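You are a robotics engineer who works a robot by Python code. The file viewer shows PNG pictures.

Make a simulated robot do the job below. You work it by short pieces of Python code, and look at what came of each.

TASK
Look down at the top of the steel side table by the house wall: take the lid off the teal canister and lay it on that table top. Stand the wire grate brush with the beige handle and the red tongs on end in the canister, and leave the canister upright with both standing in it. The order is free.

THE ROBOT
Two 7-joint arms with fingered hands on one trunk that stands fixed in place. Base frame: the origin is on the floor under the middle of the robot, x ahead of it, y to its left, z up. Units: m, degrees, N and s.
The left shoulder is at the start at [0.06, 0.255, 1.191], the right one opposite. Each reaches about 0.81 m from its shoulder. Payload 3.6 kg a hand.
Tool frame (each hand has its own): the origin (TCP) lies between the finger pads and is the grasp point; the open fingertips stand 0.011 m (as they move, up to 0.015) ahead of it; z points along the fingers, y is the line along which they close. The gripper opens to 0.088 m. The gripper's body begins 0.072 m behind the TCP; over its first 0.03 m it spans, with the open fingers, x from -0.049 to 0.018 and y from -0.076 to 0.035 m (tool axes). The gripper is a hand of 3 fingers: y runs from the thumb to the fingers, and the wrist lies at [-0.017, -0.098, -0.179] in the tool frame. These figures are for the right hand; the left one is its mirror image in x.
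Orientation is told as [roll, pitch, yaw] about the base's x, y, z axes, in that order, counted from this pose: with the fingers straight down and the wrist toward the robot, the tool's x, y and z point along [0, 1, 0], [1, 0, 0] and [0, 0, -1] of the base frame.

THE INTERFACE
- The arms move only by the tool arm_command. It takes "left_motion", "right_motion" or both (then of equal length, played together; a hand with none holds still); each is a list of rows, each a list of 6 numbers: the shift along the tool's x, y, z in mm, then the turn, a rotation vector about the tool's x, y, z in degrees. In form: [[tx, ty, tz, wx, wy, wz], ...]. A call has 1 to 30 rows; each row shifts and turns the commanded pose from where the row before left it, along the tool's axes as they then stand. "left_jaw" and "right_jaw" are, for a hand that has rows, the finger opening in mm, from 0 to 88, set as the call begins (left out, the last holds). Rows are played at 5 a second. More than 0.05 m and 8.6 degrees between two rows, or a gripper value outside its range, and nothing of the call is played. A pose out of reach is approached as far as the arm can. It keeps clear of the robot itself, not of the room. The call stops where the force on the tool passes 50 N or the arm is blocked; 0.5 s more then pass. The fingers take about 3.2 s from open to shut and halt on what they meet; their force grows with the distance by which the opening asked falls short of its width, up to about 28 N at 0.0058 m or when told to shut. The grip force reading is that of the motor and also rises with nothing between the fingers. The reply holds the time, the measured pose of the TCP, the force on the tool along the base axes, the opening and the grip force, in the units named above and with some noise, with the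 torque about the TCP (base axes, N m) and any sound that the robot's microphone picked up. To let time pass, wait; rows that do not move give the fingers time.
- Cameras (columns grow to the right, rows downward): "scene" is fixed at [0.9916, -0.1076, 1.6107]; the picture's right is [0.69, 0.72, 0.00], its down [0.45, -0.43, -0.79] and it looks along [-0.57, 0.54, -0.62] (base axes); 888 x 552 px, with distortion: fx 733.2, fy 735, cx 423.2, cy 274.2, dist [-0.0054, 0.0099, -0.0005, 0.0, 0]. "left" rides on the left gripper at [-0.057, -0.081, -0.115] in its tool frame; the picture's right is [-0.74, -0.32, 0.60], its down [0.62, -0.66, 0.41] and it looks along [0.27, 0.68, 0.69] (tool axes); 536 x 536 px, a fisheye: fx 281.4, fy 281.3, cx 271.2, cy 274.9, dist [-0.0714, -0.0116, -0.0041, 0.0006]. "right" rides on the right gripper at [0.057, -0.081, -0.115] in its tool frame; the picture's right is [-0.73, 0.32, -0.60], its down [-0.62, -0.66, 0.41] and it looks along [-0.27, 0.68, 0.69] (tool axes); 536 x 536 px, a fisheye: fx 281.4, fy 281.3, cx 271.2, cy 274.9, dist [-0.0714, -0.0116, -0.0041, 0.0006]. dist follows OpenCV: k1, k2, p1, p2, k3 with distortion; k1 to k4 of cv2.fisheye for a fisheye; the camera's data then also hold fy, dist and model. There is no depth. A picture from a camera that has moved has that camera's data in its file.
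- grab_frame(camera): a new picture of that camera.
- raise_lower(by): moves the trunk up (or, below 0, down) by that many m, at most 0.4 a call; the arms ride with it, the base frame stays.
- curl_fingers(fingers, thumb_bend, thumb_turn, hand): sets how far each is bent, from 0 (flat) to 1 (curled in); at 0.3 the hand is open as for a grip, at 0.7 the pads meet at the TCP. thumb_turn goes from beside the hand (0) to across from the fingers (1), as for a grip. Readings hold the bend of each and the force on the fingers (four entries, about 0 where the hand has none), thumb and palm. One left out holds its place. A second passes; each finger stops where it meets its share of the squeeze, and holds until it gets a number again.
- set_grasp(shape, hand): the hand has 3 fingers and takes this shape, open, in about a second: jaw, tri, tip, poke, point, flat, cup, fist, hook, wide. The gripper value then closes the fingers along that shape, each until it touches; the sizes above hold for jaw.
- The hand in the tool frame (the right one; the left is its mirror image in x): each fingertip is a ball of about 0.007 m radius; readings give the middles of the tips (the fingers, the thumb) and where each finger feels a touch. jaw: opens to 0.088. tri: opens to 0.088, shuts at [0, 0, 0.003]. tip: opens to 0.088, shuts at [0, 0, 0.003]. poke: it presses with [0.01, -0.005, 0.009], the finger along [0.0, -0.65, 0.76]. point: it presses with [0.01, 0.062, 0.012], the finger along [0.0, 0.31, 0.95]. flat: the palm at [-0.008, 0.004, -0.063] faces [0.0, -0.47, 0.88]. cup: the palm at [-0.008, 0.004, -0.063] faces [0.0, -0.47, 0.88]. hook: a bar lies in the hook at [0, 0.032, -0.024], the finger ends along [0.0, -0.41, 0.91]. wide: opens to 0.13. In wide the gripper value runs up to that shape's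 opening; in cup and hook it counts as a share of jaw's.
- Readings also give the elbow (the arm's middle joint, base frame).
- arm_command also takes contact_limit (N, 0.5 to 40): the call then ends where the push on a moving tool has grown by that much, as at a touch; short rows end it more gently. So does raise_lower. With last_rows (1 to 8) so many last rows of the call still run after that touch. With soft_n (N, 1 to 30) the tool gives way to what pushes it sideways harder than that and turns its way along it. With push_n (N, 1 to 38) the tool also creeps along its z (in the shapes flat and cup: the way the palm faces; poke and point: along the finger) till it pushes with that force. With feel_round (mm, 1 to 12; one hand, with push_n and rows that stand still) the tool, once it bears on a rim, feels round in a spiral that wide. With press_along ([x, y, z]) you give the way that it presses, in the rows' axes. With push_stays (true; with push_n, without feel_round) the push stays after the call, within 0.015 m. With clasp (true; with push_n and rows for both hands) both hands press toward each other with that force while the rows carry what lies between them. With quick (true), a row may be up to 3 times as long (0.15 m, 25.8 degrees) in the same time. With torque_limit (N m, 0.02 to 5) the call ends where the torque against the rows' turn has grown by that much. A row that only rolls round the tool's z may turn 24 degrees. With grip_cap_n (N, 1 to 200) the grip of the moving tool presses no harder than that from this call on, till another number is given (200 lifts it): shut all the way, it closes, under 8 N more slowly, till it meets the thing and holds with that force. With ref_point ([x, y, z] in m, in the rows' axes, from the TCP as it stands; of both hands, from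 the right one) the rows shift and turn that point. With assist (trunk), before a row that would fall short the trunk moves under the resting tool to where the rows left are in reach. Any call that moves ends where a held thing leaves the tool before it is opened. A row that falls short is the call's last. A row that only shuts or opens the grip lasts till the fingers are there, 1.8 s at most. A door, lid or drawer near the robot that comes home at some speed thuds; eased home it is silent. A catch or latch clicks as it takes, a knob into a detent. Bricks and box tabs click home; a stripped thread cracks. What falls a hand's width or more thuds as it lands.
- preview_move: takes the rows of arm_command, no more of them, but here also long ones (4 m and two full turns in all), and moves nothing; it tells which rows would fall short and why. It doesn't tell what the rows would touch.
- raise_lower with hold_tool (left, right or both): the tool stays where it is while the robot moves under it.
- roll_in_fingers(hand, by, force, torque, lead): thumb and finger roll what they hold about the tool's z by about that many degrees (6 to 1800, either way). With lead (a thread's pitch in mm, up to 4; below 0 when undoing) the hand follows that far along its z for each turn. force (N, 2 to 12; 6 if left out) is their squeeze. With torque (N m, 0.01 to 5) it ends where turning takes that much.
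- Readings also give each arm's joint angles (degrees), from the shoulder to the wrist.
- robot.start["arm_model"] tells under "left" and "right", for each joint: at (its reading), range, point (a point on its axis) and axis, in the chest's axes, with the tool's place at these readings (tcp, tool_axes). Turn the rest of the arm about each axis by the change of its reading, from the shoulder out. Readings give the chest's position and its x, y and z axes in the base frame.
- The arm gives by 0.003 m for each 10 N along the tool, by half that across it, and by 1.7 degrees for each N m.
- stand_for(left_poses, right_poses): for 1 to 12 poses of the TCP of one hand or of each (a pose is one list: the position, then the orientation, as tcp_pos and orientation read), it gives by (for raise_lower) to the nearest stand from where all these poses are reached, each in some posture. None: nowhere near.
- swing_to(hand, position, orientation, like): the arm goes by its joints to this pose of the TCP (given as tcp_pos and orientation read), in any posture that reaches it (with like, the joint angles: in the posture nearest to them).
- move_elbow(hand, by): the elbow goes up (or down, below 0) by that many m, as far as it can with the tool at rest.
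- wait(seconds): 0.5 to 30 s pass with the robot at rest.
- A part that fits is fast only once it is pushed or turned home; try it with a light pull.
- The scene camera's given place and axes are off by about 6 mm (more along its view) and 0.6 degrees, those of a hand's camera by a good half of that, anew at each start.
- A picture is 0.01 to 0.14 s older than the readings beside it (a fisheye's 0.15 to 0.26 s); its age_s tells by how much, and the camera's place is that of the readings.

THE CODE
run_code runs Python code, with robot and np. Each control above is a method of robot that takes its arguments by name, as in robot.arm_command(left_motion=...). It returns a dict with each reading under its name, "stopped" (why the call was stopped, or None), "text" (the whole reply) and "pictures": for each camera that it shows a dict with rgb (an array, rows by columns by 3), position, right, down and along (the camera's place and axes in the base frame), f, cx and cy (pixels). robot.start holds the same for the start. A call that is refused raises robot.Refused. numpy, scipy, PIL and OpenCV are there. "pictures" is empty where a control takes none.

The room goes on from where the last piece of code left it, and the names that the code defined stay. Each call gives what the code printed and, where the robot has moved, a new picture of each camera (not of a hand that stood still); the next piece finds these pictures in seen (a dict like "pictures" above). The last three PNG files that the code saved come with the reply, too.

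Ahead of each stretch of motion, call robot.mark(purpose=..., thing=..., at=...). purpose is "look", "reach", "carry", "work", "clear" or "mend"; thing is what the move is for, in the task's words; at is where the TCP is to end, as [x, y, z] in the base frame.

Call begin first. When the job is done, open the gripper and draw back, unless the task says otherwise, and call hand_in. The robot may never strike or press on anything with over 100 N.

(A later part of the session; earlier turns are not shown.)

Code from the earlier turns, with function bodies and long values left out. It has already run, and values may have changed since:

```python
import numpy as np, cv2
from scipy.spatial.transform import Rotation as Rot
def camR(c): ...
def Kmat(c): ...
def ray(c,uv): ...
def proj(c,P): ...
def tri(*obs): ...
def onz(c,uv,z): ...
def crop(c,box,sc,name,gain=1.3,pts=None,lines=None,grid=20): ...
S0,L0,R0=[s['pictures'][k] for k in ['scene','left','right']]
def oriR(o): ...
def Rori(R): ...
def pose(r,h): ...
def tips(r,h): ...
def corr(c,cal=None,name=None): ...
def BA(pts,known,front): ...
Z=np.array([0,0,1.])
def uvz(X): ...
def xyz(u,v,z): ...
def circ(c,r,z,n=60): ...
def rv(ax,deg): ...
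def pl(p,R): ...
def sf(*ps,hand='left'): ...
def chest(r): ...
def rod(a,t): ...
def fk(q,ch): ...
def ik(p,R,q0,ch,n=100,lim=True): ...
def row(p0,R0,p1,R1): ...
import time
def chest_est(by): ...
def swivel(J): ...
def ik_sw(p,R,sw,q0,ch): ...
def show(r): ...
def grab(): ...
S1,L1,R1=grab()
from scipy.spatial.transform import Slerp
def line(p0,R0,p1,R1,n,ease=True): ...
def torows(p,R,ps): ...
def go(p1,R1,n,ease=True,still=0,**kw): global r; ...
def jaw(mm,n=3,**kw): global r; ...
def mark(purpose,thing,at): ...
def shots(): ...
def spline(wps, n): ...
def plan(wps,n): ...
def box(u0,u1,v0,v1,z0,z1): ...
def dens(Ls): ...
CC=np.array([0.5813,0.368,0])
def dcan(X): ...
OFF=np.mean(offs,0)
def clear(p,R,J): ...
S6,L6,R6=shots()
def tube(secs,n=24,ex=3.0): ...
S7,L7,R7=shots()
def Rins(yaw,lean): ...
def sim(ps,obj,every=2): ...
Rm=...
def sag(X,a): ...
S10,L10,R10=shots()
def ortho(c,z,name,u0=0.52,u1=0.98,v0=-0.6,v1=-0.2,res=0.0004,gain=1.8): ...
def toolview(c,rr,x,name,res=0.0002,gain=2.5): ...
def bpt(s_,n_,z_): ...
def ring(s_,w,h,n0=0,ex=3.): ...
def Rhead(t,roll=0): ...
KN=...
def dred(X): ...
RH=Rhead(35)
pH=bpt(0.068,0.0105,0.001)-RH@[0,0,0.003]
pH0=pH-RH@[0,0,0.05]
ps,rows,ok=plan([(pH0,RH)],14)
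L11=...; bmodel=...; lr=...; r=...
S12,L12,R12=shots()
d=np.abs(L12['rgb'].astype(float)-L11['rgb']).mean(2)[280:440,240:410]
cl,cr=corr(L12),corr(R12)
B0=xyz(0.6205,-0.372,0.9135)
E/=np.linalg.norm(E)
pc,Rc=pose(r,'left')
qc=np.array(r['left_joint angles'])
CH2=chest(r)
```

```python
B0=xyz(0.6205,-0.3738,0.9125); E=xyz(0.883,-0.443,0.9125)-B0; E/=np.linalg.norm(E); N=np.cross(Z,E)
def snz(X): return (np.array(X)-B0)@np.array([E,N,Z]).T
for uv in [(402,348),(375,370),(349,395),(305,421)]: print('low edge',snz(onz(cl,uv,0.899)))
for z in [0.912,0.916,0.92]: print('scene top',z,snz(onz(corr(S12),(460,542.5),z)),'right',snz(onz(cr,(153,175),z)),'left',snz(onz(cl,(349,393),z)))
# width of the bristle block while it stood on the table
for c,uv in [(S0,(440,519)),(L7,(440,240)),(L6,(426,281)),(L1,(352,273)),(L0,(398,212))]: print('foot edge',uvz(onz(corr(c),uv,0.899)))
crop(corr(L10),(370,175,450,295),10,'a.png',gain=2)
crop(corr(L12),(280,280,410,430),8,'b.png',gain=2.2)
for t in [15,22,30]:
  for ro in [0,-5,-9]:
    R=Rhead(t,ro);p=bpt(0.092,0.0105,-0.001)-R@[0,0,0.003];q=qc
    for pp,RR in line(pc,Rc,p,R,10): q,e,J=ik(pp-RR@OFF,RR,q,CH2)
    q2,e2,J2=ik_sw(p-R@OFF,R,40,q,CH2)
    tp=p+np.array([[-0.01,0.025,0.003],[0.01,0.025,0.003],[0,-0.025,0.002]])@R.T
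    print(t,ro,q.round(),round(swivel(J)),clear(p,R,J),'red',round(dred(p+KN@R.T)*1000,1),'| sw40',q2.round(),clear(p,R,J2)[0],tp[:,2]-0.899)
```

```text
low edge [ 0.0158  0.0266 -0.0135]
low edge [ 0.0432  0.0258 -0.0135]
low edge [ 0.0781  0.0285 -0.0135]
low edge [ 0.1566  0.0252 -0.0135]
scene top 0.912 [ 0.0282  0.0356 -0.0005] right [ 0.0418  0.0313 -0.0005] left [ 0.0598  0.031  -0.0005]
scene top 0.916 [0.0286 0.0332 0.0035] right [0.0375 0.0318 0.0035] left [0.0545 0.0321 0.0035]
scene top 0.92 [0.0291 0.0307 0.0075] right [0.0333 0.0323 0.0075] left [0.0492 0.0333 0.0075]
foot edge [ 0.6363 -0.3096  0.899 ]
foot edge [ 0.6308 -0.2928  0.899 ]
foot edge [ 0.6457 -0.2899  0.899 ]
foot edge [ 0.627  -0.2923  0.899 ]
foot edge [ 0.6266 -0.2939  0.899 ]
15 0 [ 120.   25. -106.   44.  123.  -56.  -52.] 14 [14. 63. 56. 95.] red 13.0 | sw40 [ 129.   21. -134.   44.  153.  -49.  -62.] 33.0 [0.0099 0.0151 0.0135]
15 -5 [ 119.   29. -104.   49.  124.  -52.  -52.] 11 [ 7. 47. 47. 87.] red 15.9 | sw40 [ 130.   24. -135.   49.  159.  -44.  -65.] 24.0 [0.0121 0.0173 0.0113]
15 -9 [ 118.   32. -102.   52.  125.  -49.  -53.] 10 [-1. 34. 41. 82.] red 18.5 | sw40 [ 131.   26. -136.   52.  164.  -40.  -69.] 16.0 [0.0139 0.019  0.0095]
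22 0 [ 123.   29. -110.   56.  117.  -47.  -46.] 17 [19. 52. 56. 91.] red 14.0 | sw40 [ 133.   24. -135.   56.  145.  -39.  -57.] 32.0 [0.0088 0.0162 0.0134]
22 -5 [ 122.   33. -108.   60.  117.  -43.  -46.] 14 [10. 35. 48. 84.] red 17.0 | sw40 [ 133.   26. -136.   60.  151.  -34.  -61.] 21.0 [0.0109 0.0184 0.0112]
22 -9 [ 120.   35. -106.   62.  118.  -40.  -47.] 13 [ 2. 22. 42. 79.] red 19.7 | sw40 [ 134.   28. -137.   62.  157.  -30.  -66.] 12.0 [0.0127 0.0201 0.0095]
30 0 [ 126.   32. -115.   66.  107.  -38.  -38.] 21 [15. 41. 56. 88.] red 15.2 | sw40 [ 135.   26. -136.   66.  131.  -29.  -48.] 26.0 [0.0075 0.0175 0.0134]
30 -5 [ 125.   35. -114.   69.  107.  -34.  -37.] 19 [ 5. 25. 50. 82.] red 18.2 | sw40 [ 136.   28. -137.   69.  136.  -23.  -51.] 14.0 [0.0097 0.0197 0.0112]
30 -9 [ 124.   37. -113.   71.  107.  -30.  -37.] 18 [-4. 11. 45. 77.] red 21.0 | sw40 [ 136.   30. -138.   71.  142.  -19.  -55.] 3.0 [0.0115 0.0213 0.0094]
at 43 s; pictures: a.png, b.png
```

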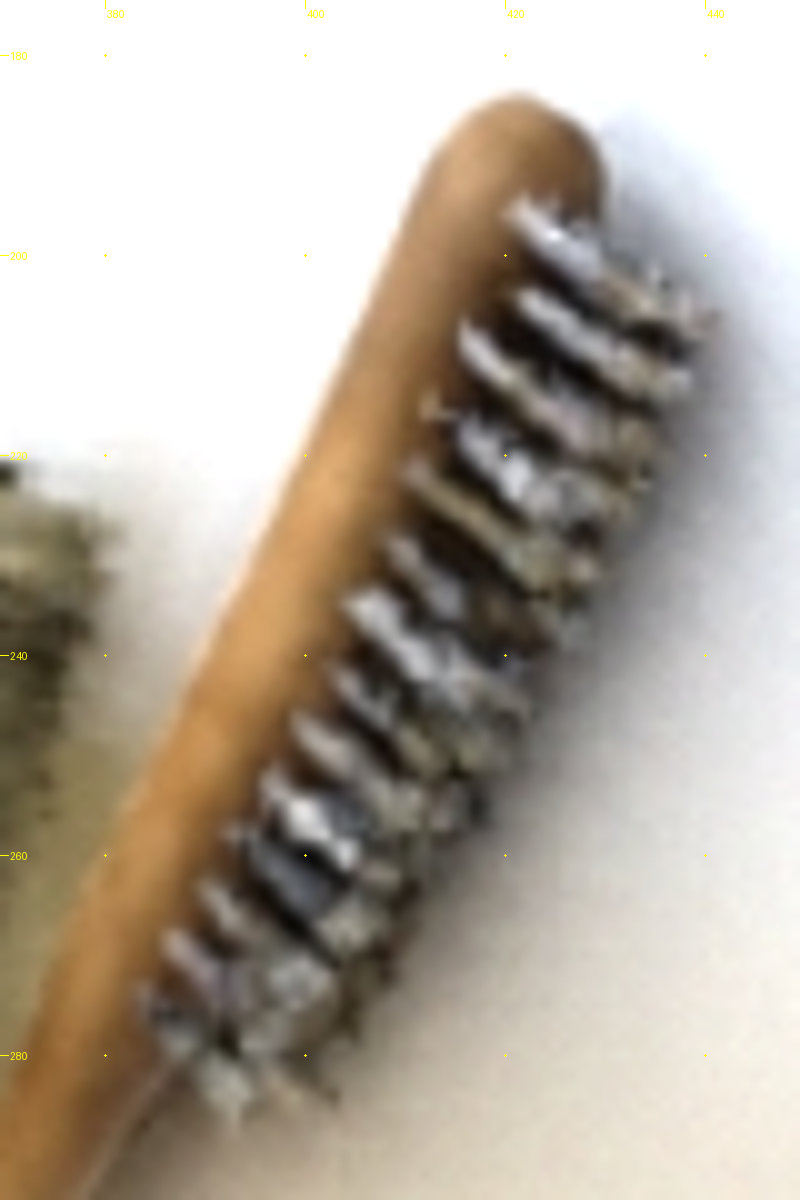

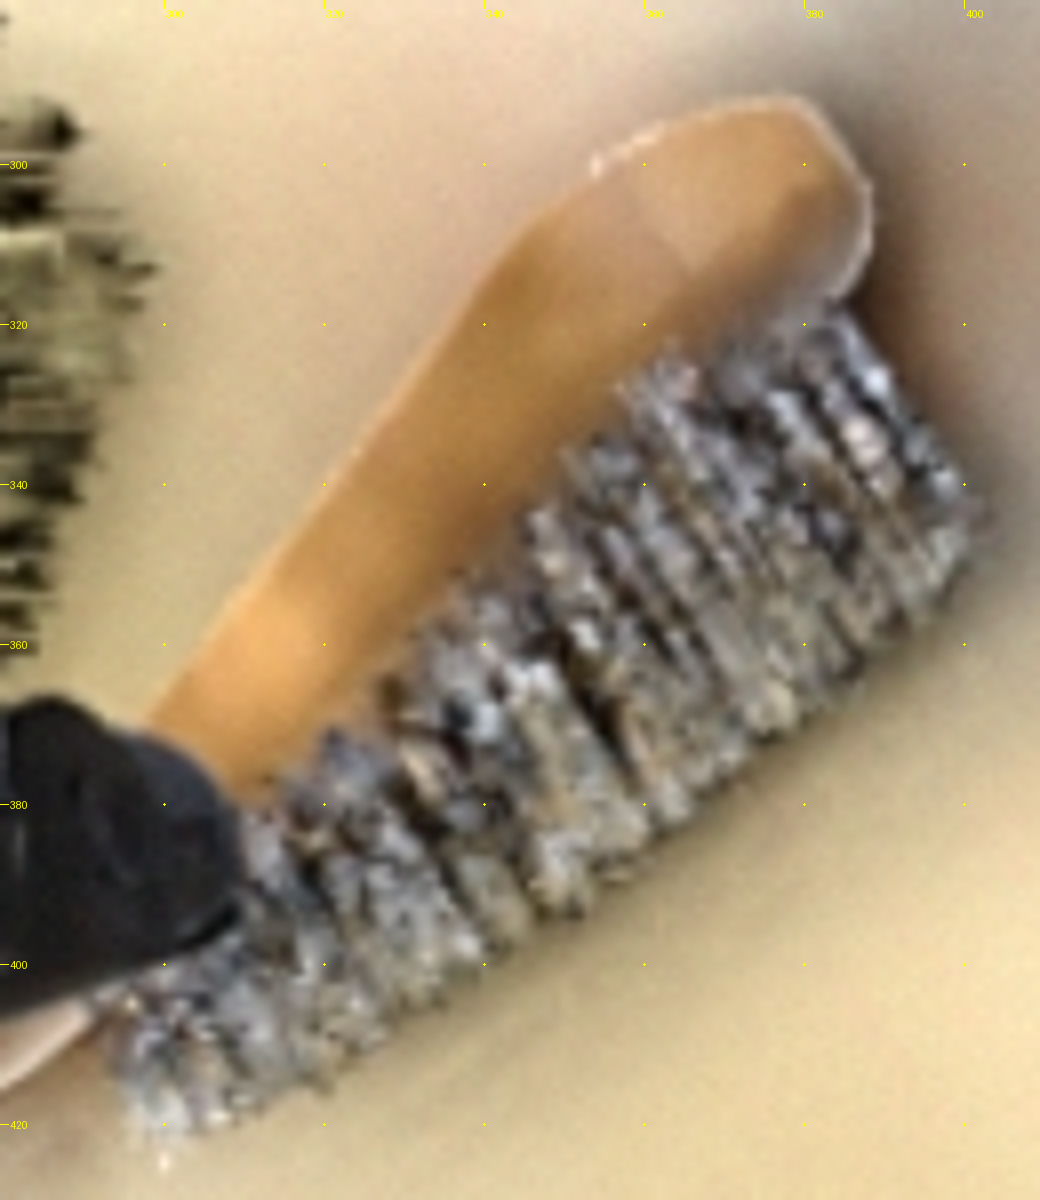

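```python
RH=Rhead(22,-2); pH=bpt(0.095,0.011,-0.0015)-RH@[0,0,0.003]
mark('mend','wire grate brush with the beige handle',pH)
ps,rows,ok=plan([(pH+Z*0.03-E*0.012,RH),(pH,RH)],14)
sim(ps,np.array([[0.01,0.035,0.01],[0,-0.035,0.009]]))
print([round(dred(p+KN@R.T)*1000) for p,R in ps])
if ok:
    r=robot.arm_command(left_motion=rows,contact_limit=4);show(r)
    J=fk(r['left_joint angles'],chest(r))[2];print(swivel(J),clear(*pose(r,'left'),J),snz(tips(r,'left')))
    S13,L13,R13=shots(); r13=r
    crop(corr(L13),(170,190,440,440),5,'a.png',gain=2,lines=bmodel()+lr,pts=tips(r,'left'))
    crop(corr(R13),(130,95,250,225),9,'b.png',gain=2,lines=bmodel()+lr,pts=tips(r,'left'))
```

```text
max step 7.830264656433048 2.283096088464074 every row is in reach
[ 0.666 -0.394  0.958] [ 136.   30. -121.   77.   97.  -38.  -17.] 0.0 sw 27 elz 1.14 [ 65.  85.  94. 106.] obj 153 51
[ 0.676 -0.39   0.956] [ 133.   31. -117.   72.  105.  -41.  -27.] 0.0 sw 23 elz 1.126 [57. 77. 79. 99.] obj 150 49
[ 0.688 -0.386  0.953] [ 129.   32. -113.   66.  112.  -45.  -37.] 0.0 sw 19 elz 1.111 [50. 70. 64. 90.] obj 148 45
[ 0.699 -0.384  0.947] [ 127.   31. -110.   60.  116.  -48.  -43.] 0.0 sw 16 elz 1.1 [42. 65. 54. 86.] obj 148 38
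[ 0.707 -0.384  0.938] [ 125.   31. -109.   58.  117.  -48.  -45.] 0.0001 sw 16 elz 1.093 [33. 59. 51. 86.] obj 150 29
[ 0.712 -0.386  0.923] [ 123.   31. -109.   57.  117.  -47.  -47.] 0.0001 sw 16 elz 1.084 [22. 51. 51. 87.] obj 153 15
[ 0.714 -0.387  0.914] [ 122.   30. -109.   56.  117.  -46.  -47.] 0.0 sw 16 elz 1.079 [15. 46. 52. 89.] obj 155 5
[22, 22, 23, 23, 24, 24, 24, 23, 21, 18, 17, 16, 15, 15]
stop None t 46.7 p [0.7761, 0.2353, 0.9136] uv [ 0.7132 -0.3861  0.9136] o [21.7, -1.7, -59.9] 
 F [-0.1, 0.4, -1.1] M [0.01, 0.01, -0.03] gap 0.0535 gf 0.1 [0.1, 0.0, 0.0, 0.0, 0.0, 0.0] 
 q [122.3, 29.9, -109.0, 55.6, 118.2, -46.6, -47.8] el [0.4012, 0.387, 1.0837] chest [0.1101, 0.0008, 1.0138]
  ["left joints allow a turn about the tool's z of: [20.0, -20.0]"]
15.849117217105128 [17. 49. 51. 88.] [[ 0.0838 -0.0236 -0.0043]
 [ 0.1034 -0.0236  0.0031]
 [ 0.0937  0.0466 -0.0013]]
at 47 s; pictures: scene, left, a.png, b.png
```

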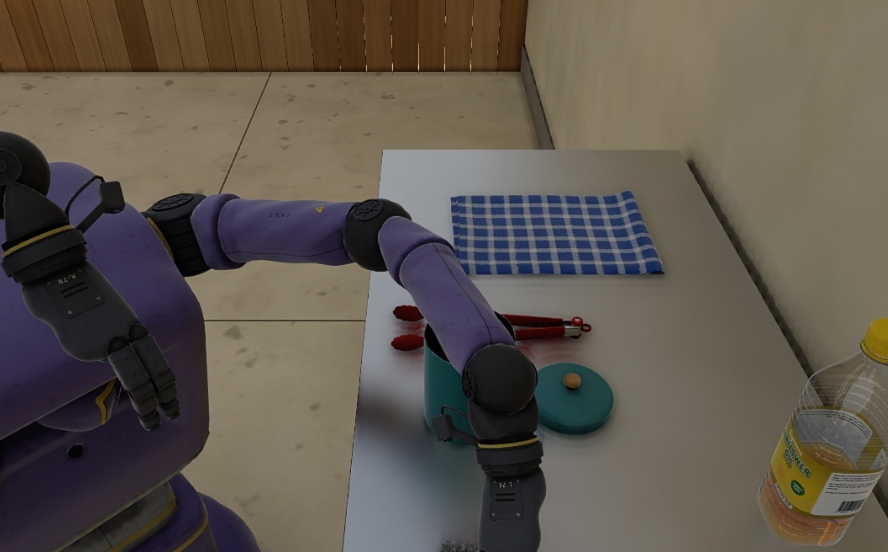

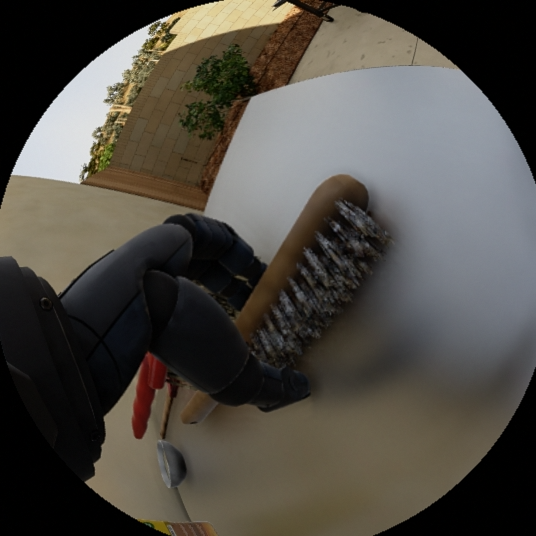

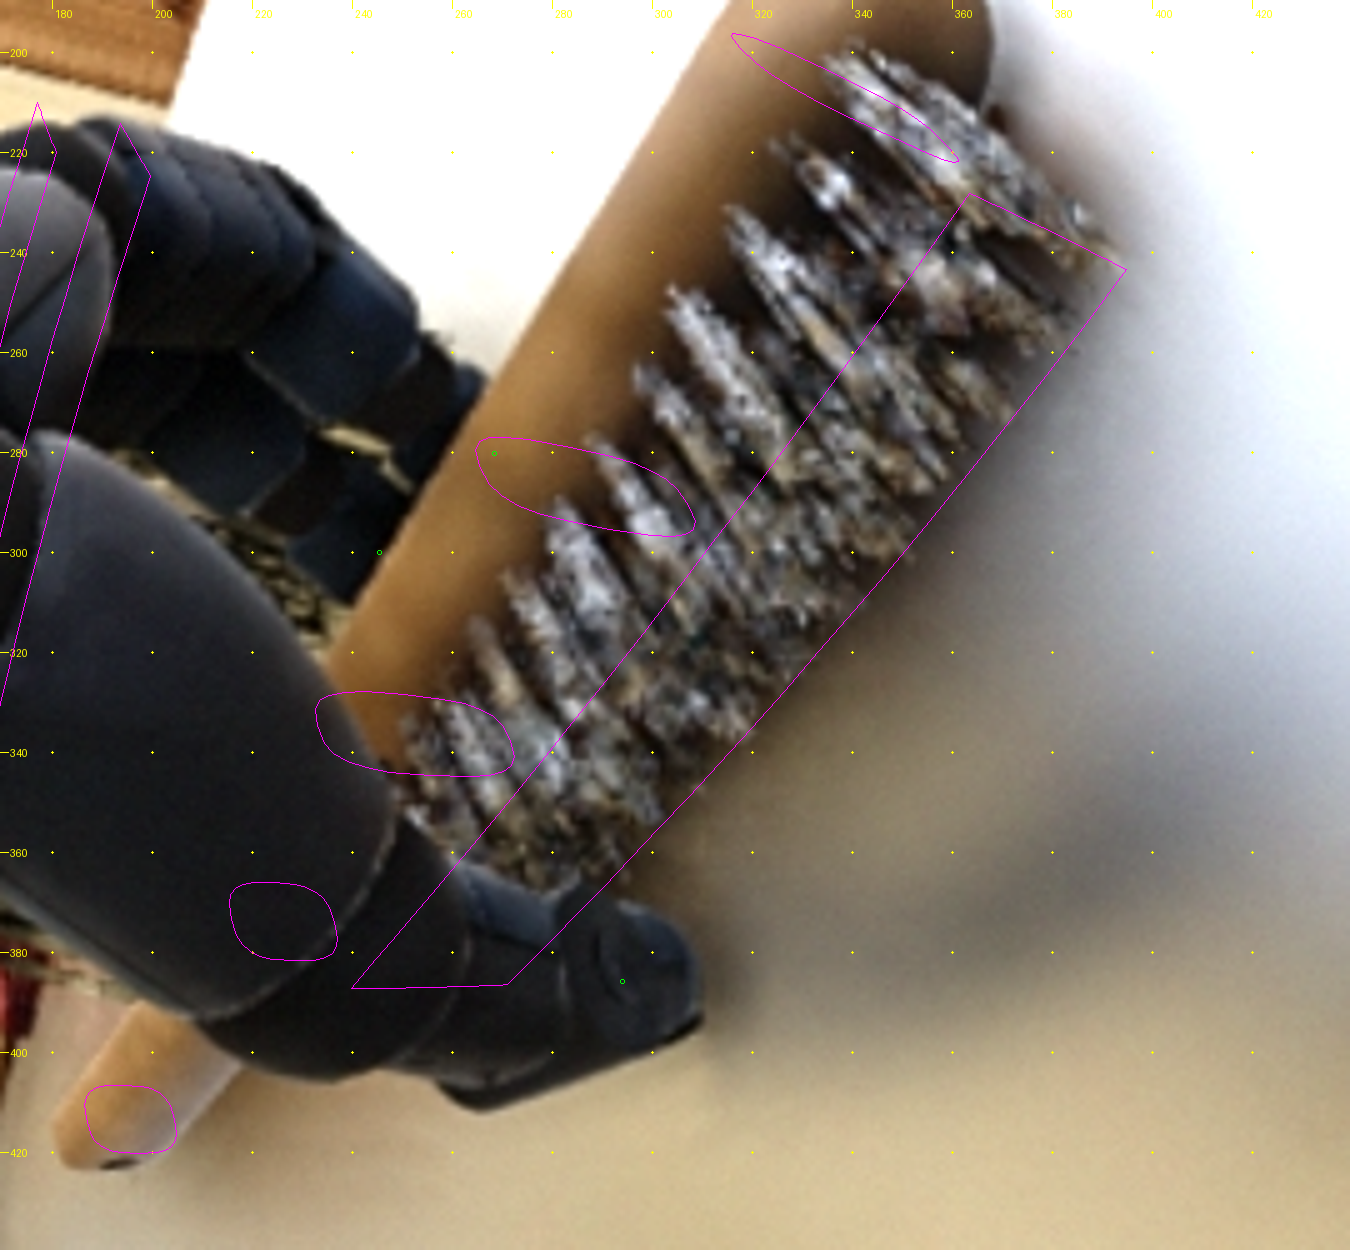

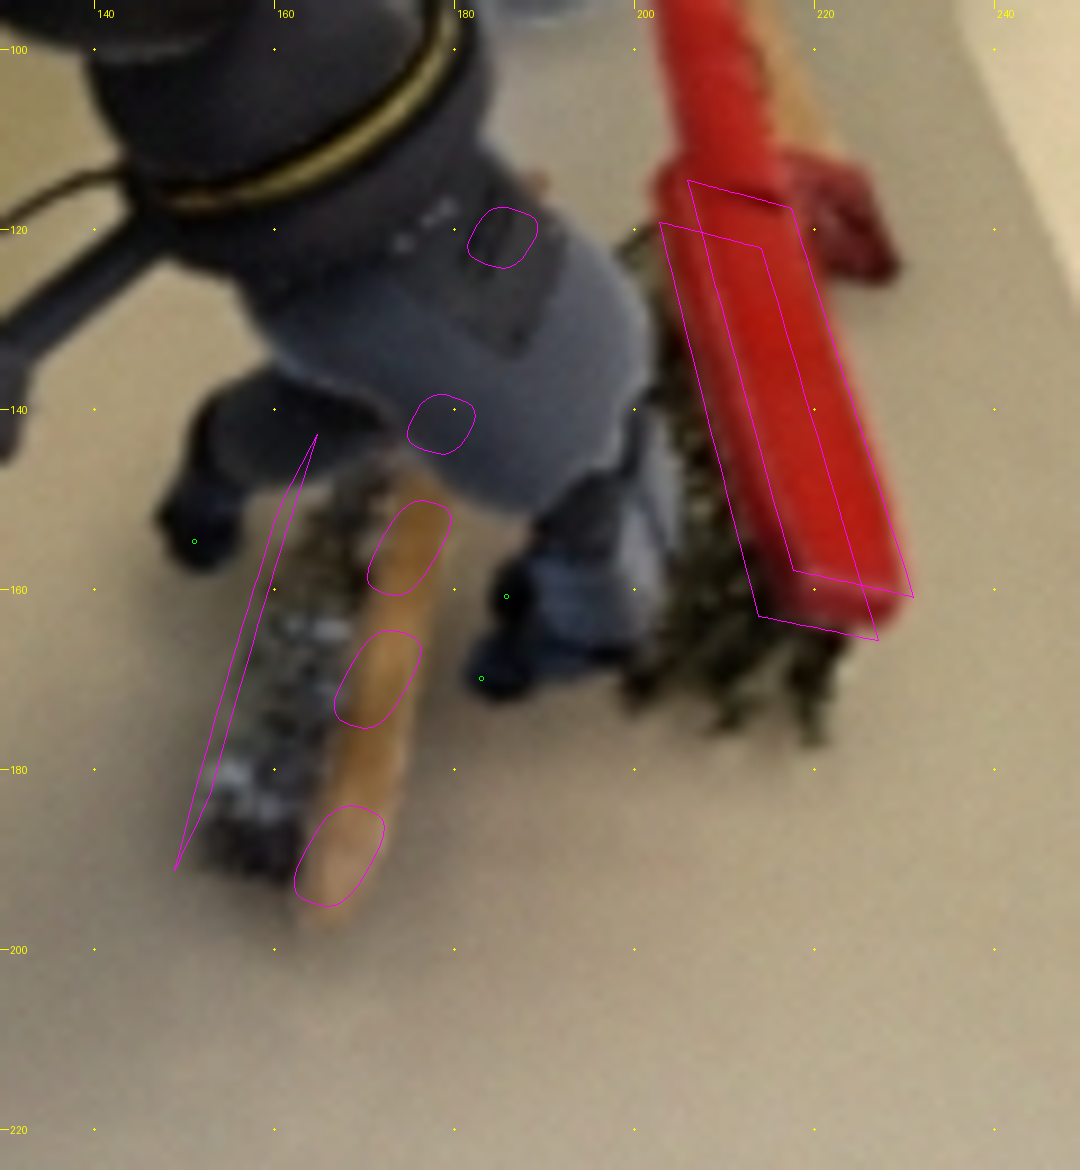

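```python
jaw(0,n=1,grip_cap_n=18);print(r.get('left_touch'))
p,R=pose(r,'left');print(snz(p+np.array(r['left_touch'])@R.T))
S14,L14,R14=shots(); r14=r
crop(corr(L14),(170,160,440,440),5,'a.png',gain=2,lines=bmodel(),pts=tips(r,'left'))
crop(corr(R14),(130,95,250,225),9,'b.png',gain=2,lines=bmodel()+lr,pts=tips(r,'left'))
```

```text
stop None t 48.4 p [0.7762, 0.2352, 0.9141] uv [ 0.7132 -0.3863  0.9141] o [21.7, -1.8, -59.8] 
 F [0.4, -0.4, 1.6] M [-0.05, -0.01, -0.02] gap 0.0309 gf 12.8 [8.8, 6.2, 0.0, 0.0, 13.0, 0.0] 
 q [122.3, 29.9, -108.9, 55.6, 118.2, -46.5, -47.8] el [0.4012, 0.387, 1.0837] chest [0.1101, 0.0006, 1.0138]
  ["left joints allow a turn about the tool's z of: [20.0, -20.0]"]
[[-0.01, 0.0216, 0.0023], [0.0098, 0.0229, 0.003], [0.0002, -0.0239, 0.0018]]
[[-0.0098, 0.0183, 0.0052], [0.0091, 0.0174, 0.004], [-0.0003, -0.0192, 0.0021]]
[[ 0.0855 -0.007  -0.0063]
 [ 0.1026 -0.0059  0.0018]
 [ 0.0934  0.0307 -0.0011]]
at 48 s; pictures: scene, left, a.png, b.png
```

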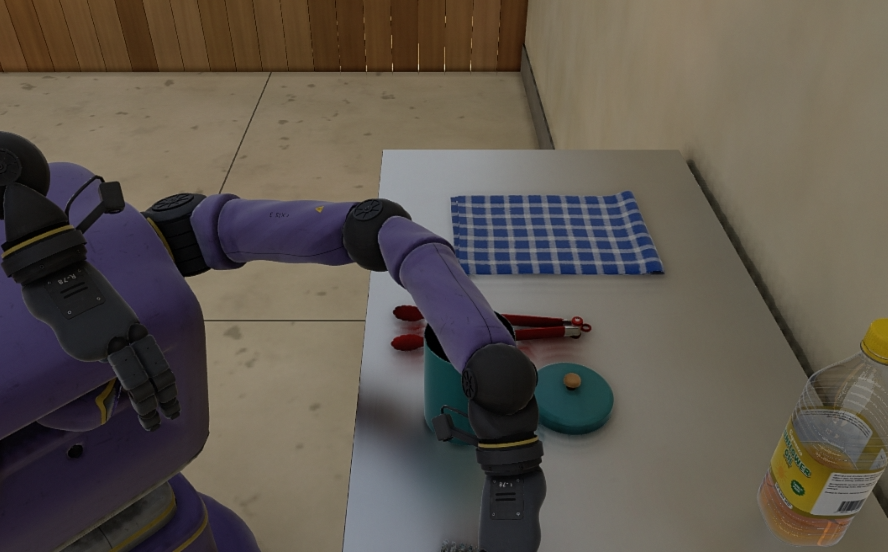

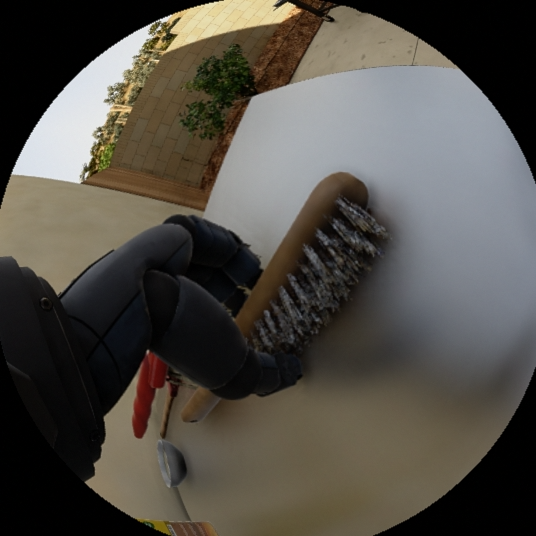

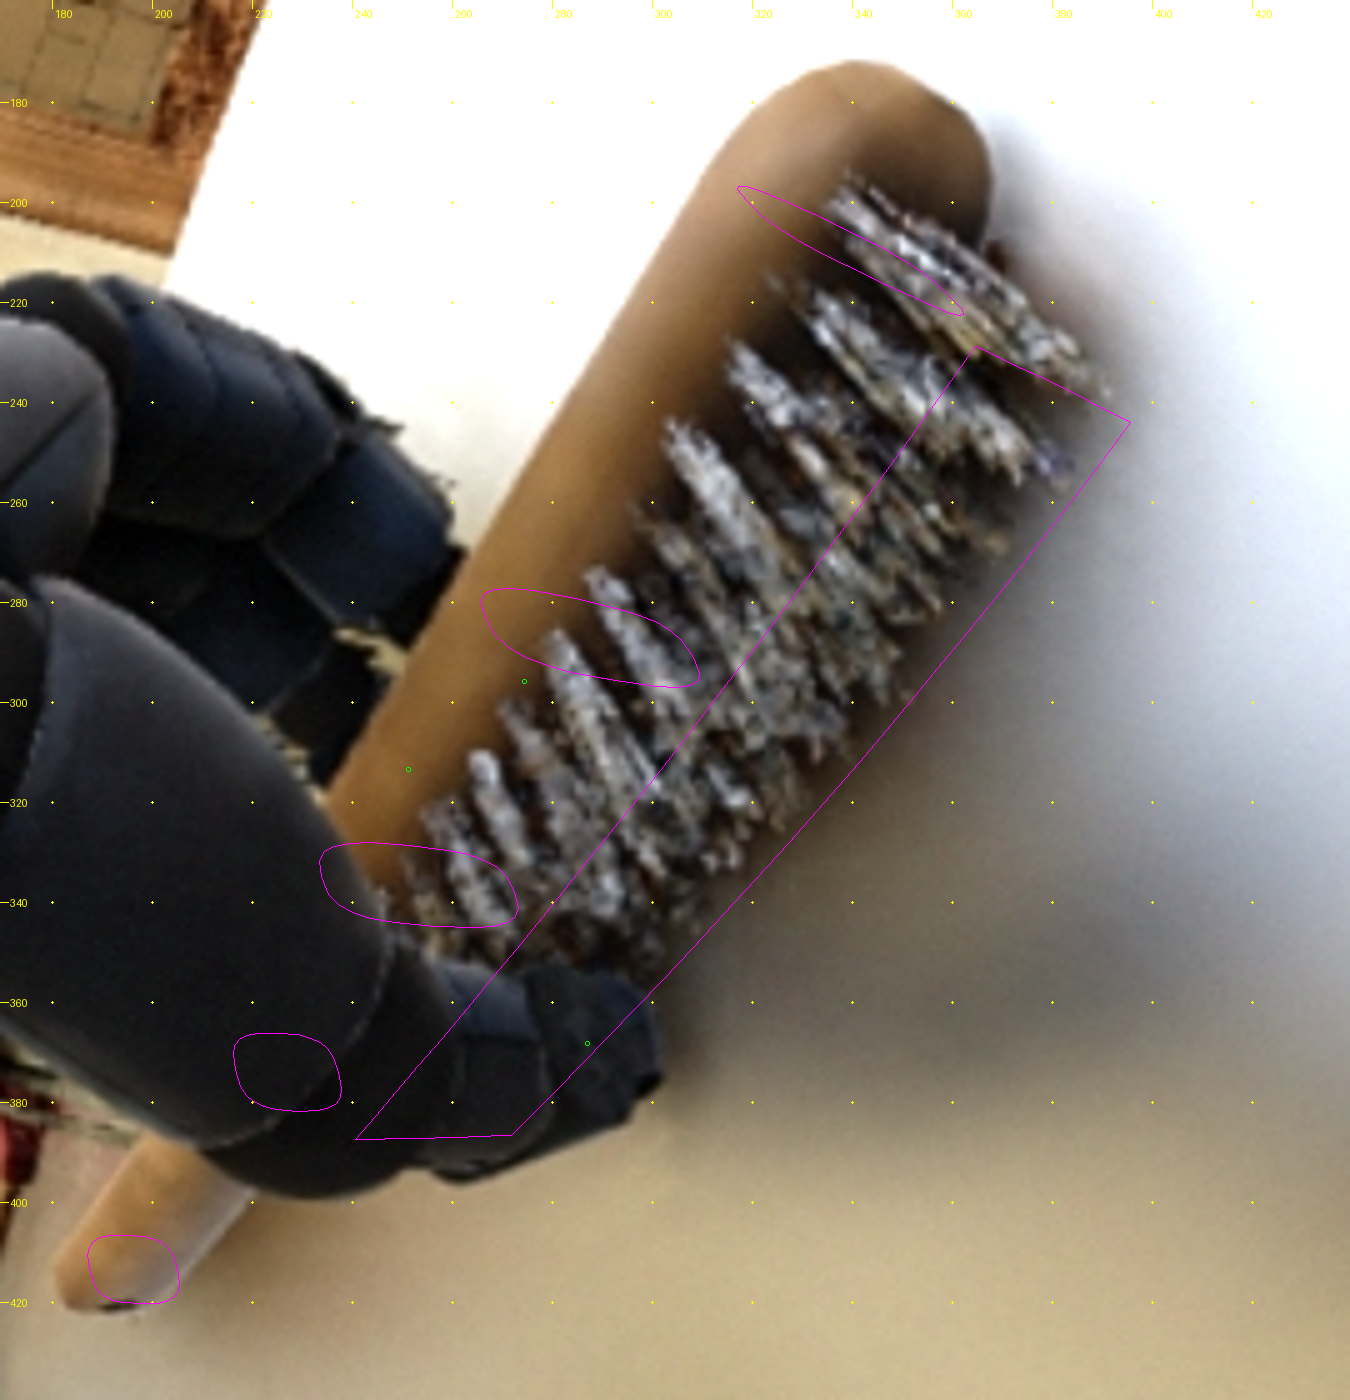

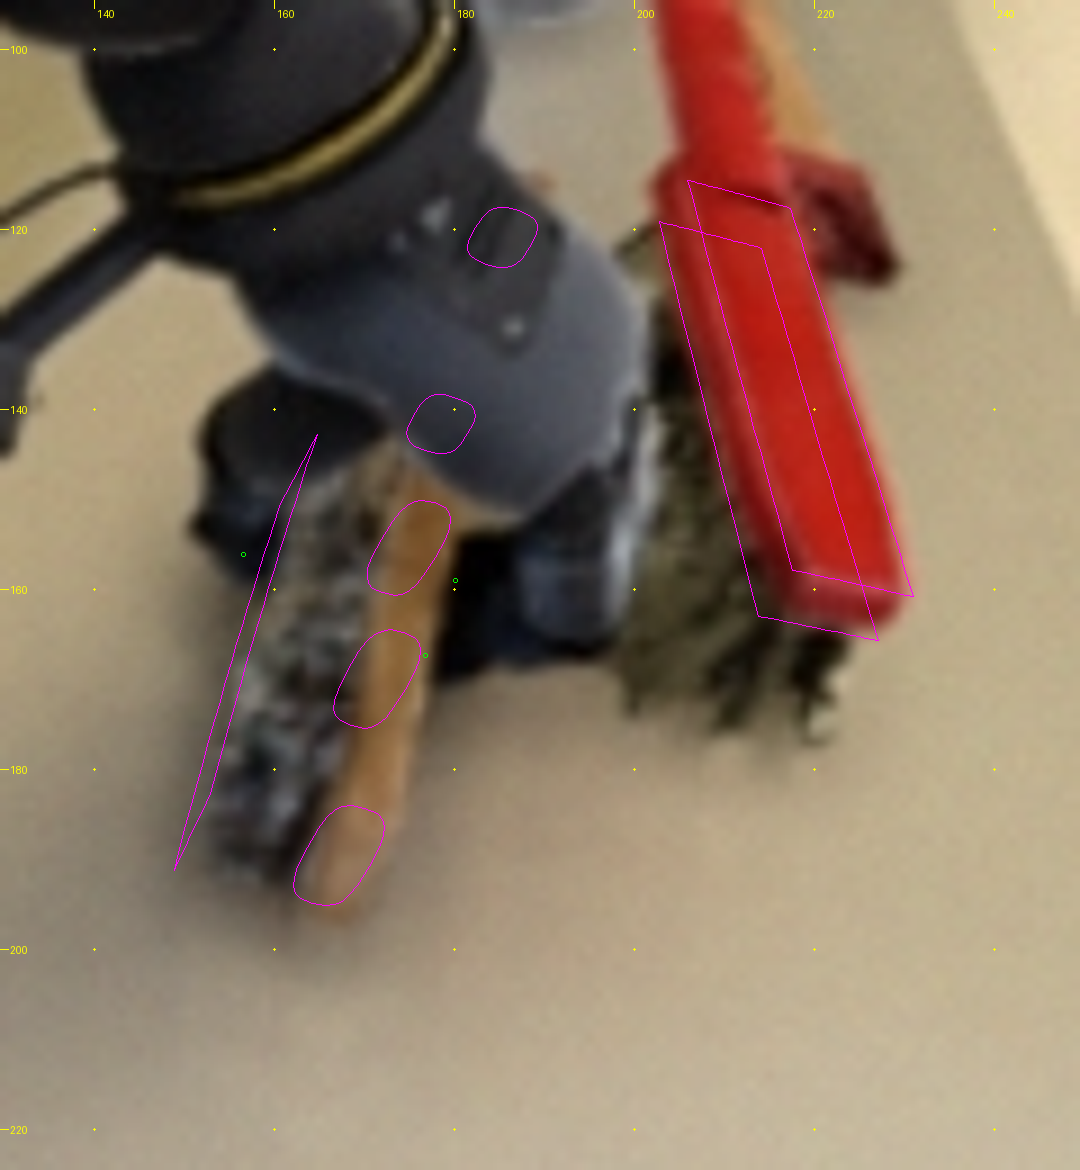

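```python
pH2,RH2=pose(r,'left')
# brush frame in the tool frame
BO=RH2.T@(B0-pH2); BR=RH2.T@np.array([E,N,Z]).T
rows=[[0]*6]+torows(pH2,RH2,line(pH2,RH2,pH2+Z*0.04+N*0.015,RH2,8))+[[0]*6]*2
r=robot.arm_command(left_motion=rows);show(r);print(r.get('left_touch'),r.get('left_mean force'),r['left_fingertips'])
S15,L15,R15=shots(); r15=r
def inhand(Ls,rr):
    p,R=pose(rr,'left');return [p+((np.array(L_)-pH2)@RH2)@R.T for L_ in Ls]
crop(corr(L15),(170,160,440,440),4,'a.png',gain=2,lines=inhand(bmodel(),r),pts=tips(r,'left'))
```

```text
stop None t 50.7 p [0.7691, 0.2491, 0.9548] uv [ 0.718  -0.3715  0.9548] o [21.7, -1.7, -59.9] 
 F [-0.3, 0.2, -0.9] M [-0.01, 0.01, 0.02] gap 0.0289 gf 17.8 [9.3, 7.8, 0.0, 0.0, 17.3, 0.1] 
 q [125.6, 31.5, -106.9, 55.6, 117.9, -51.5, -47.9] el [0.3882, 0.3953, 1.0955] chest [0.1103, 0.0009, 1.0138]
  ["left joints allow a turn about the tool's z of: [20.0, -30.0]"]
[[-0.0102, 0.0169, 0.0027], [0.0097, 0.0167, 0.0041], [0.0005, -0.0193, 0.0021]] [-0.24, -0.33, -0.84] [[-0.01, 0.0216, 0.0023], [0.0098, 0.0229, 0.003], [0.0002, -0.0239, 0.0018]]
at 51 s; pictures: scene, left, a.png
```

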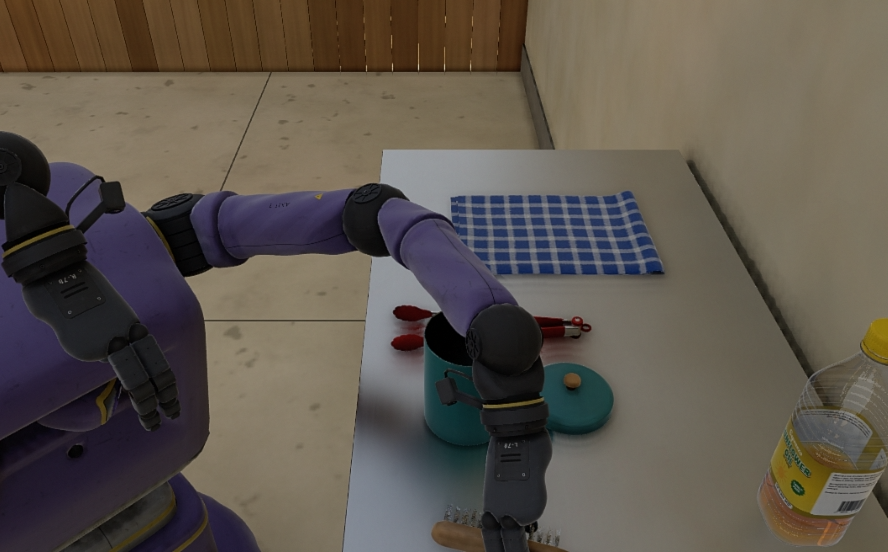

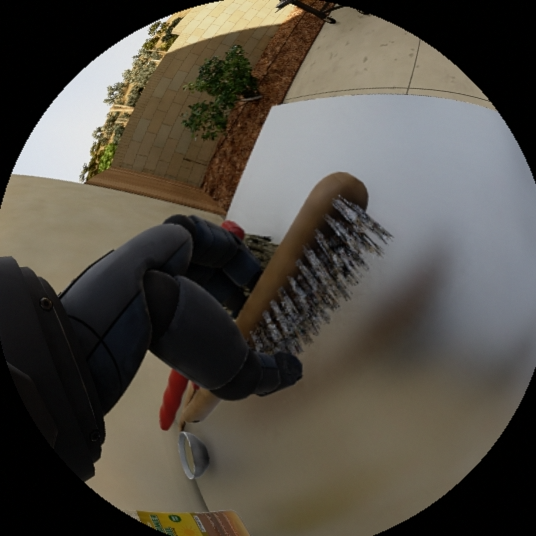

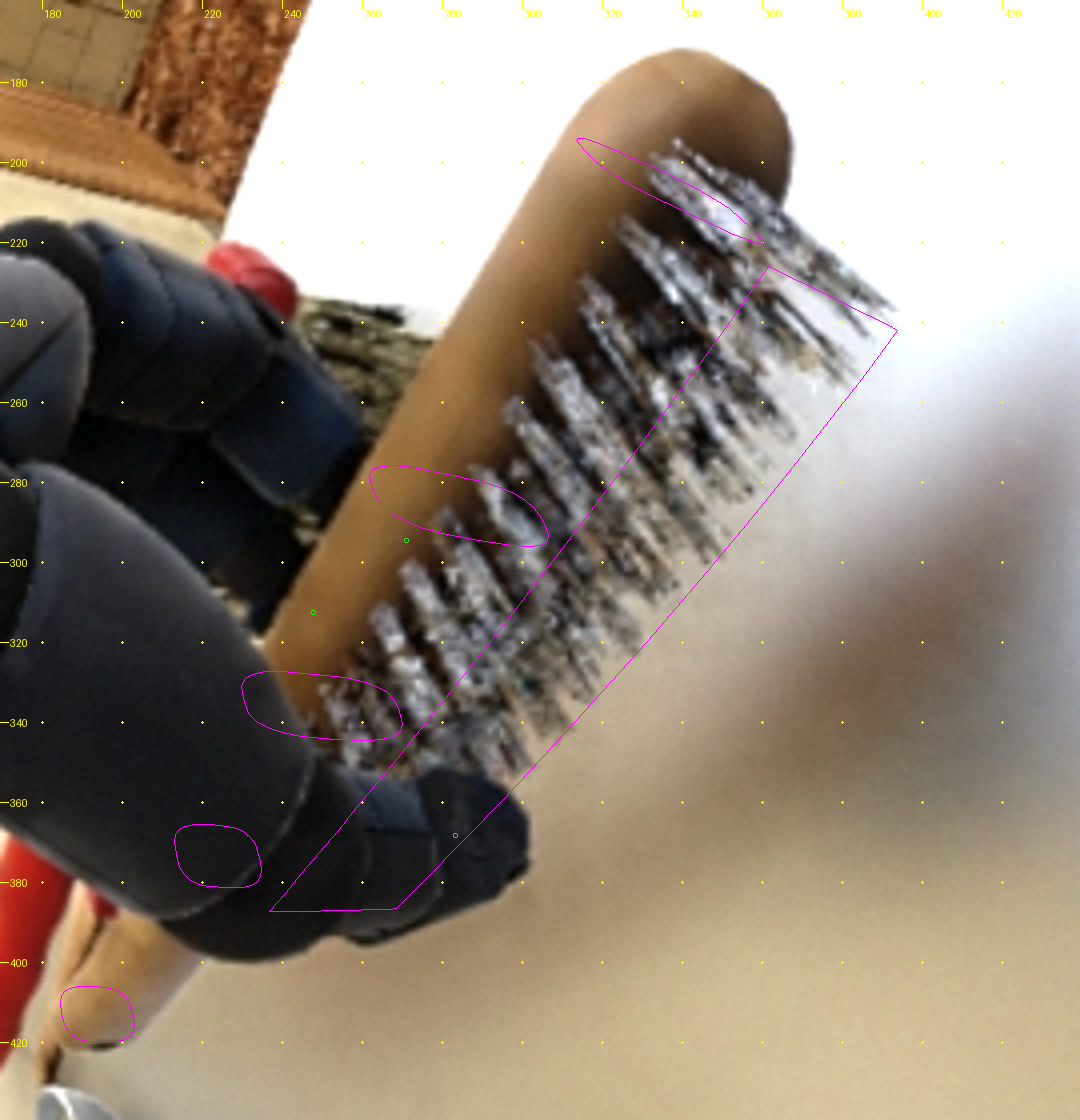

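```python
def dirv(a): return np.array([np.cos(np.radians(a)),np.sin(np.radians(a)),0])
def Rstand(ly,th):
    Ld=dirv(ly);t=np.radians(th); e=-(Z*np.cos(t)+Ld*np.sin(t)); n=Ld*np.cos(t)-Z*np.sin(t)
    return np.array([e,n,np.cross(e,n)]).T@BR.T
def bt(s_,n_,z_): return BO+BR@np.array([s_,n_,z_])
BT2=np.array([bt(s_,n_,z_) for s_ in np.linspace(0,0.271,10) for n_ in (-0.009,0.03 if s_<0.13 else 0.007) for z_ in (-0.012,0.012)])
footT=bt(0.271,-0.003,0.001)
pc,Rc=pose(r,'left')
for ly in [-110,-90,-70]:
    RS=Rstand(ly,9); ptop=CC+dirv(ly)*0.018+Z*1.06-RS@footT
    sl=Slerp([0,1],Rot.from_matrix([Rc,RS])); print(ly,np.degrees(Rot.from_matrix(RS@Rc.T).magnitude()))
    wps=[(xyz(0.712,-0.35,1.03),Rm(0.08)),(xyz(0.70,-0.315,1.14),Rm(0.45)),(xyz(0.67,-0.25,1.225),Rm(0.82)),(ptop,RS)]
    ps,rows,ok=plan(wps,30); sim(ps+line(ptop,RS,ptop-Z*0.158,RS,6)+line(ptop-Z*0.158,RS,ptop-Z*0.158-RS[:,2]*0.06,RS,3),BT2,3)
    print([round(dred(p+BT2@R.T)*1000) for p,R in ps])
for d2 in [-20,-40,-55]:
    q=np.array([149,79,-126,75,125,-74,-53.])
    for z in [1.24,1.08]:
        q,e,J=ik_sw(CC+Z*z,Rins(d2,0),-15,q,CH2);print(d2,z,q.round(),round(e,4),J[3])
```

```text
-110 139.0334823419631
max step 16.682198788598328 7.5574494883965455 every row is in reach
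[ 0.716 -0.363  0.985] [ 129.   34. -107.   58.  118.  -53.  -45.] 0.0001 sw 12 elz 1.108 [63. 74. 41. 69.] obj 122 70
[ 0.712 -0.351  1.028] [ 133.   37. -107.   61.  119.  -52.  -37.] 0.0 sw 11 elz 1.124 [91. 89. 66. 68.] obj 116 106
[ 0.708 -0.339  1.069] [ 138.   41. -108.   67.  117.  -47.  -22.] 0.0 sw 10 elz 1.137 [116. 103.  96.  84.] obj 119 132
[ 0.705 -0.327  1.109] [ 146.   46. -115.   77.  108.  -36.    7.] 0.0 sw 12 elz 1.152 [137. 117. 128. 103.] obj 123 143
[ 0.699 -0.311  1.148] [ 158.   48. -126.   88.   88.  -29.   50.] 0.0 sw 18 elz 1.178 [158. 135. 166. 115.] obj 127 149
[ 0.689 -0.288  1.191] [ 165.   50. -128.   96.   67.  -38.   91.] 0.0 sw 18 elz 1.19 [184. 161. 212. 137.] obj 102 160
[ 0.676 -0.261  1.22 ] [ 169.   51. -125.  103.   59.  -53.  116.] 0.0 sw 16 elz 1.195 [209. 179. 249. 156.] obj 57 167
[ 0.657 -0.23   1.229] [ 170.   53. -120.  110.   56.  -68.  130.] 0.0002 sw 13 elz 1.189 [228. 186. 269. 168.] obj 30 163
[ 0.633 -0.2    1.233] [ 170.   56. -114.  116.   57.  -81.  139.] 0.0002 sw 10 elz 1.183 [248. 197. 285. 181.] obj 25 161
[ 0.615 -0.179  1.234] [ 170.   57. -109.  120.   59.  -89.  145.] 0.0002 sw 9 elz 1.18 [262. 206. 296. 187.] obj 23 159
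[ 0.615 -0.179  1.155] [ 165.   62. -114.  132.   49.  -90.  155.] 0.0 sw 10 elz 1.15 [211. 139. 227. 112.] obj -37 80
[ 0.615 -0.179  1.076] [ 157.   65. -121.  141.   37.  -91.  164.] 0.0 sw 12 elz 1.123 [171.  85. 166.  46.] obj -37 1
[ 0.587 -0.131  1.097] [ 166.   73. -117.  144.   45.  -95.  158.] 0.0368 sw 2 elz 1.103 [210. 127. 208. 105.] obj -7 23
[26, 31, 37, 47, 60, 74, 89, 104, 119, 134, 148, 162, 175, 188, 200, 212, 224, 234, 243, 250, 255, 260, 264, 269, 275, 280, 285, 290, 294, 298]
-90 152.47006695840315
max step 16.10446411228448 8.010857248843411 every row is in reach
[ 0.716 -0.363  0.986] [ 129.   34. -107.   59.  118.  -52.  -44.] 0.0002 sw 12 elz 1.109 [63. 73. 41. 68.] obj 122 72
[ 0.712 -0.35   1.029] [ 134.   38. -108.   64.  117.  -50.  -34.] 0.0 sw 11 elz 1.126 [92. 86. 64. 67.] obj 117 110
[ 0.708 -0.339  1.069] [ 140.   43. -111.   73.  111.  -42.  -15.] 0.0 sw 12 elz 1.141 [116.  98.  92.  81.] obj 120 139
[ 0.705 -0.328  1.108] [ 151.   46. -122.   85.   92.  -30.   26.] 0.0001 sw 18 elz 1.166 [135. 110. 122.  97.] obj 121 153
[ 0.699 -0.312  1.146] [ 158.   48. -125.   95.   60.  -36.   77.] 0.0001 sw 19 elz 1.177 [147. 126. 160. 106.] obj 124 158
[ 0.69  -0.29   1.187] [ 159.   49. -120.  101.   48.  -55.  105.] 0.0 sw 17 elz 1.182 [173. 151. 206. 126.] obj 95 166
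[ 0.678 -0.264  1.217] [ 161.   46. -117.  105.   46.  -73.  124.] 0.0 sw 18 elz 1.196 [202. 174. 247. 151.] obj 53 171
[ 0.662 -0.238  1.228] [ 163.   44. -115.  107.   49.  -88.  139.] 0.0 sw 21 elz 1.207 [222. 186. 270. 169.] obj 32 166
[ 0.642 -0.213  1.233] [ 164.   42. -113.  109.   53. -100.  150.] 0.0 sw 23 elz 1.216 [241. 198. 286. 182.] obj 26 162
[ 0.627 -0.196  1.234] [ 165.   42. -111.  111.   57. -107.  157.] 0.0002 sw 24 elz 1.221 [252. 207. 296. 187.] obj 23 159
[ 0.627 -0.196  1.155] [ 160.   44. -115.  122.   52. -109.  168.] 0.0 sw 24 elz 1.197 [202. 139. 227. 112.] obj -37 80
[ 0.627 -0.196  1.076] [ 142.   48. -108.  130.   40. -115.  172.] 0.0123 sw 16 elz 1.136 [144.  85. 166.  46.] obj -37 1
[ 0.584 -0.16   1.097] [ 153.   49. -110.  139.   52. -115.  172.] 0.0502 sw 21 elz 1.17 [197. 135. 208. 105.] obj -7 23
[26, 31, 39, 50, 65, 80, 96, 113, 130, 147, 162, 176, 189, 202, 215, 227, 240, 251, 261, 268, 274, 277, 279, 281, 283, 285, 287, 289, 291, 292]
-70 166.3640047491071
max step 15.794047003730535 8.514991419694494 every row is in reach
[ 0.716 -0.362  0.987] [ 129.   35. -107.   60.  117.  -51.  -43.] 0.0 sw 12 elz 1.11 [64. 73. 41. 68.] obj 123 73
[ 0.712 -0.35   1.03 ] [ 135.   39. -109.   67.  114.  -47.  -31.] 0.0 sw 12 elz 1.128 [93. 84. 63. 65.] obj 118 114
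[ 0.708 -0.339  1.07 ] [ 143.   44. -115.   78.  104.  -37.   -6.] 0.0 sw 15 elz 1.148 [116.  94.  88.  78.] obj 120 148
[ 0.705 -0.328  1.108] [ 154.   46. -126.   91.   69.  -30.   49.] 0.0 sw 21 elz 1.172 [127. 104. 118.  91.] obj 120 164
[ 0.699 -0.313  1.144] [ 153.   48. -119.  100.   42.  -50.   89.] 0.0 sw 17 elz 1.167 [135. 118. 158.  97.] obj 122 169
[ 0.69  -0.291  1.184] [ 153.   45. -115.  104.   36.  -73.  111.] 0.0 sw 18 elz 1.178 [163. 144. 205. 120.] obj 86 175
[ 0.678 -0.265  1.215] [ 154.   39. -111.  103.   38.  -92.  127.] 0.0 sw 21 elz 1.195 [190. 171. 247. 149.] obj 49 176
[ 0.666 -0.242  1.228] [ 154.   35. -108.   99.   41. -108.  140.] 0.0 sw 22 elz 1.205 [205. 187. 272. 171.] obj 33 169
[ 0.653 -0.222  1.233] [ 158.   30. -113.   96.   51. -115.  154.] 0.0002 sw 29 elz 1.227 [228. 200. 288. 183.] obj 27 163
[ 0.644 -0.209  1.234] [ 164.   26. -121.   94.   63. -115.  165.] 0.0002 sw 39 elz 1.251 [250. 207. 296. 187.] obj 23 159
[ 0.644 -0.209  1.155] [ 158.   29. -122.  105.   61. -115.  172.] 0.0384 sw 36 elz 1.224 [195. 138. 227. 112.] obj -37 80
[ 0.644 -0.209  1.076] [ 143.   33. -115.  114.   51. -115.  172.] 0.1058 sw 27 elz 1.166 [131.  89. 166.  46.] obj -37 1
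[ 0.592 -0.19   1.097] [ 157.   28. -122.  122.   69. -115.  172.] 0.1445 sw 39 elz 1.223 [196. 135. 208. 105.] obj -7 23
[27, 32, 41, 54, 70, 87, 105, 124, 138, 151, 164, 179, 190, 201, 213, 226, 239, 252, 265, 276, 287, 294, 295, 296, 295, 294, 293, 291, 290, 290]
-20 1.24 [ 158.   73. -109.   84.  164.  -53. -138.] 0.0007 [0.2059 0.5438 1.0975]
-20 1.08 [  69.   85.  -34.  101.  161.  -45. -153.] 0.0 [0.176  0.563  1.0027]
-40 1.24 [ 129.   62.  -73.   61.  164.  -82. -142.] 0.0072 [0.2787 0.5174 1.0836]
-40 1.08 [  87.   73.  -49.   81.  164.  -75. -157.] 0.0034 [0.2372 0.5463 0.9928]
-55 1.24 [ 128.   48.  -65.   34.  164. -107. -144.] 0.0109 [0.3352 0.4668 1.1057]
-55 1.08 [  95.   62.  -52.   63.  164.  -97. -158.] 0.0062 [0.2923 0.5192 0.9962]
at 51 s; pictures: scene
```

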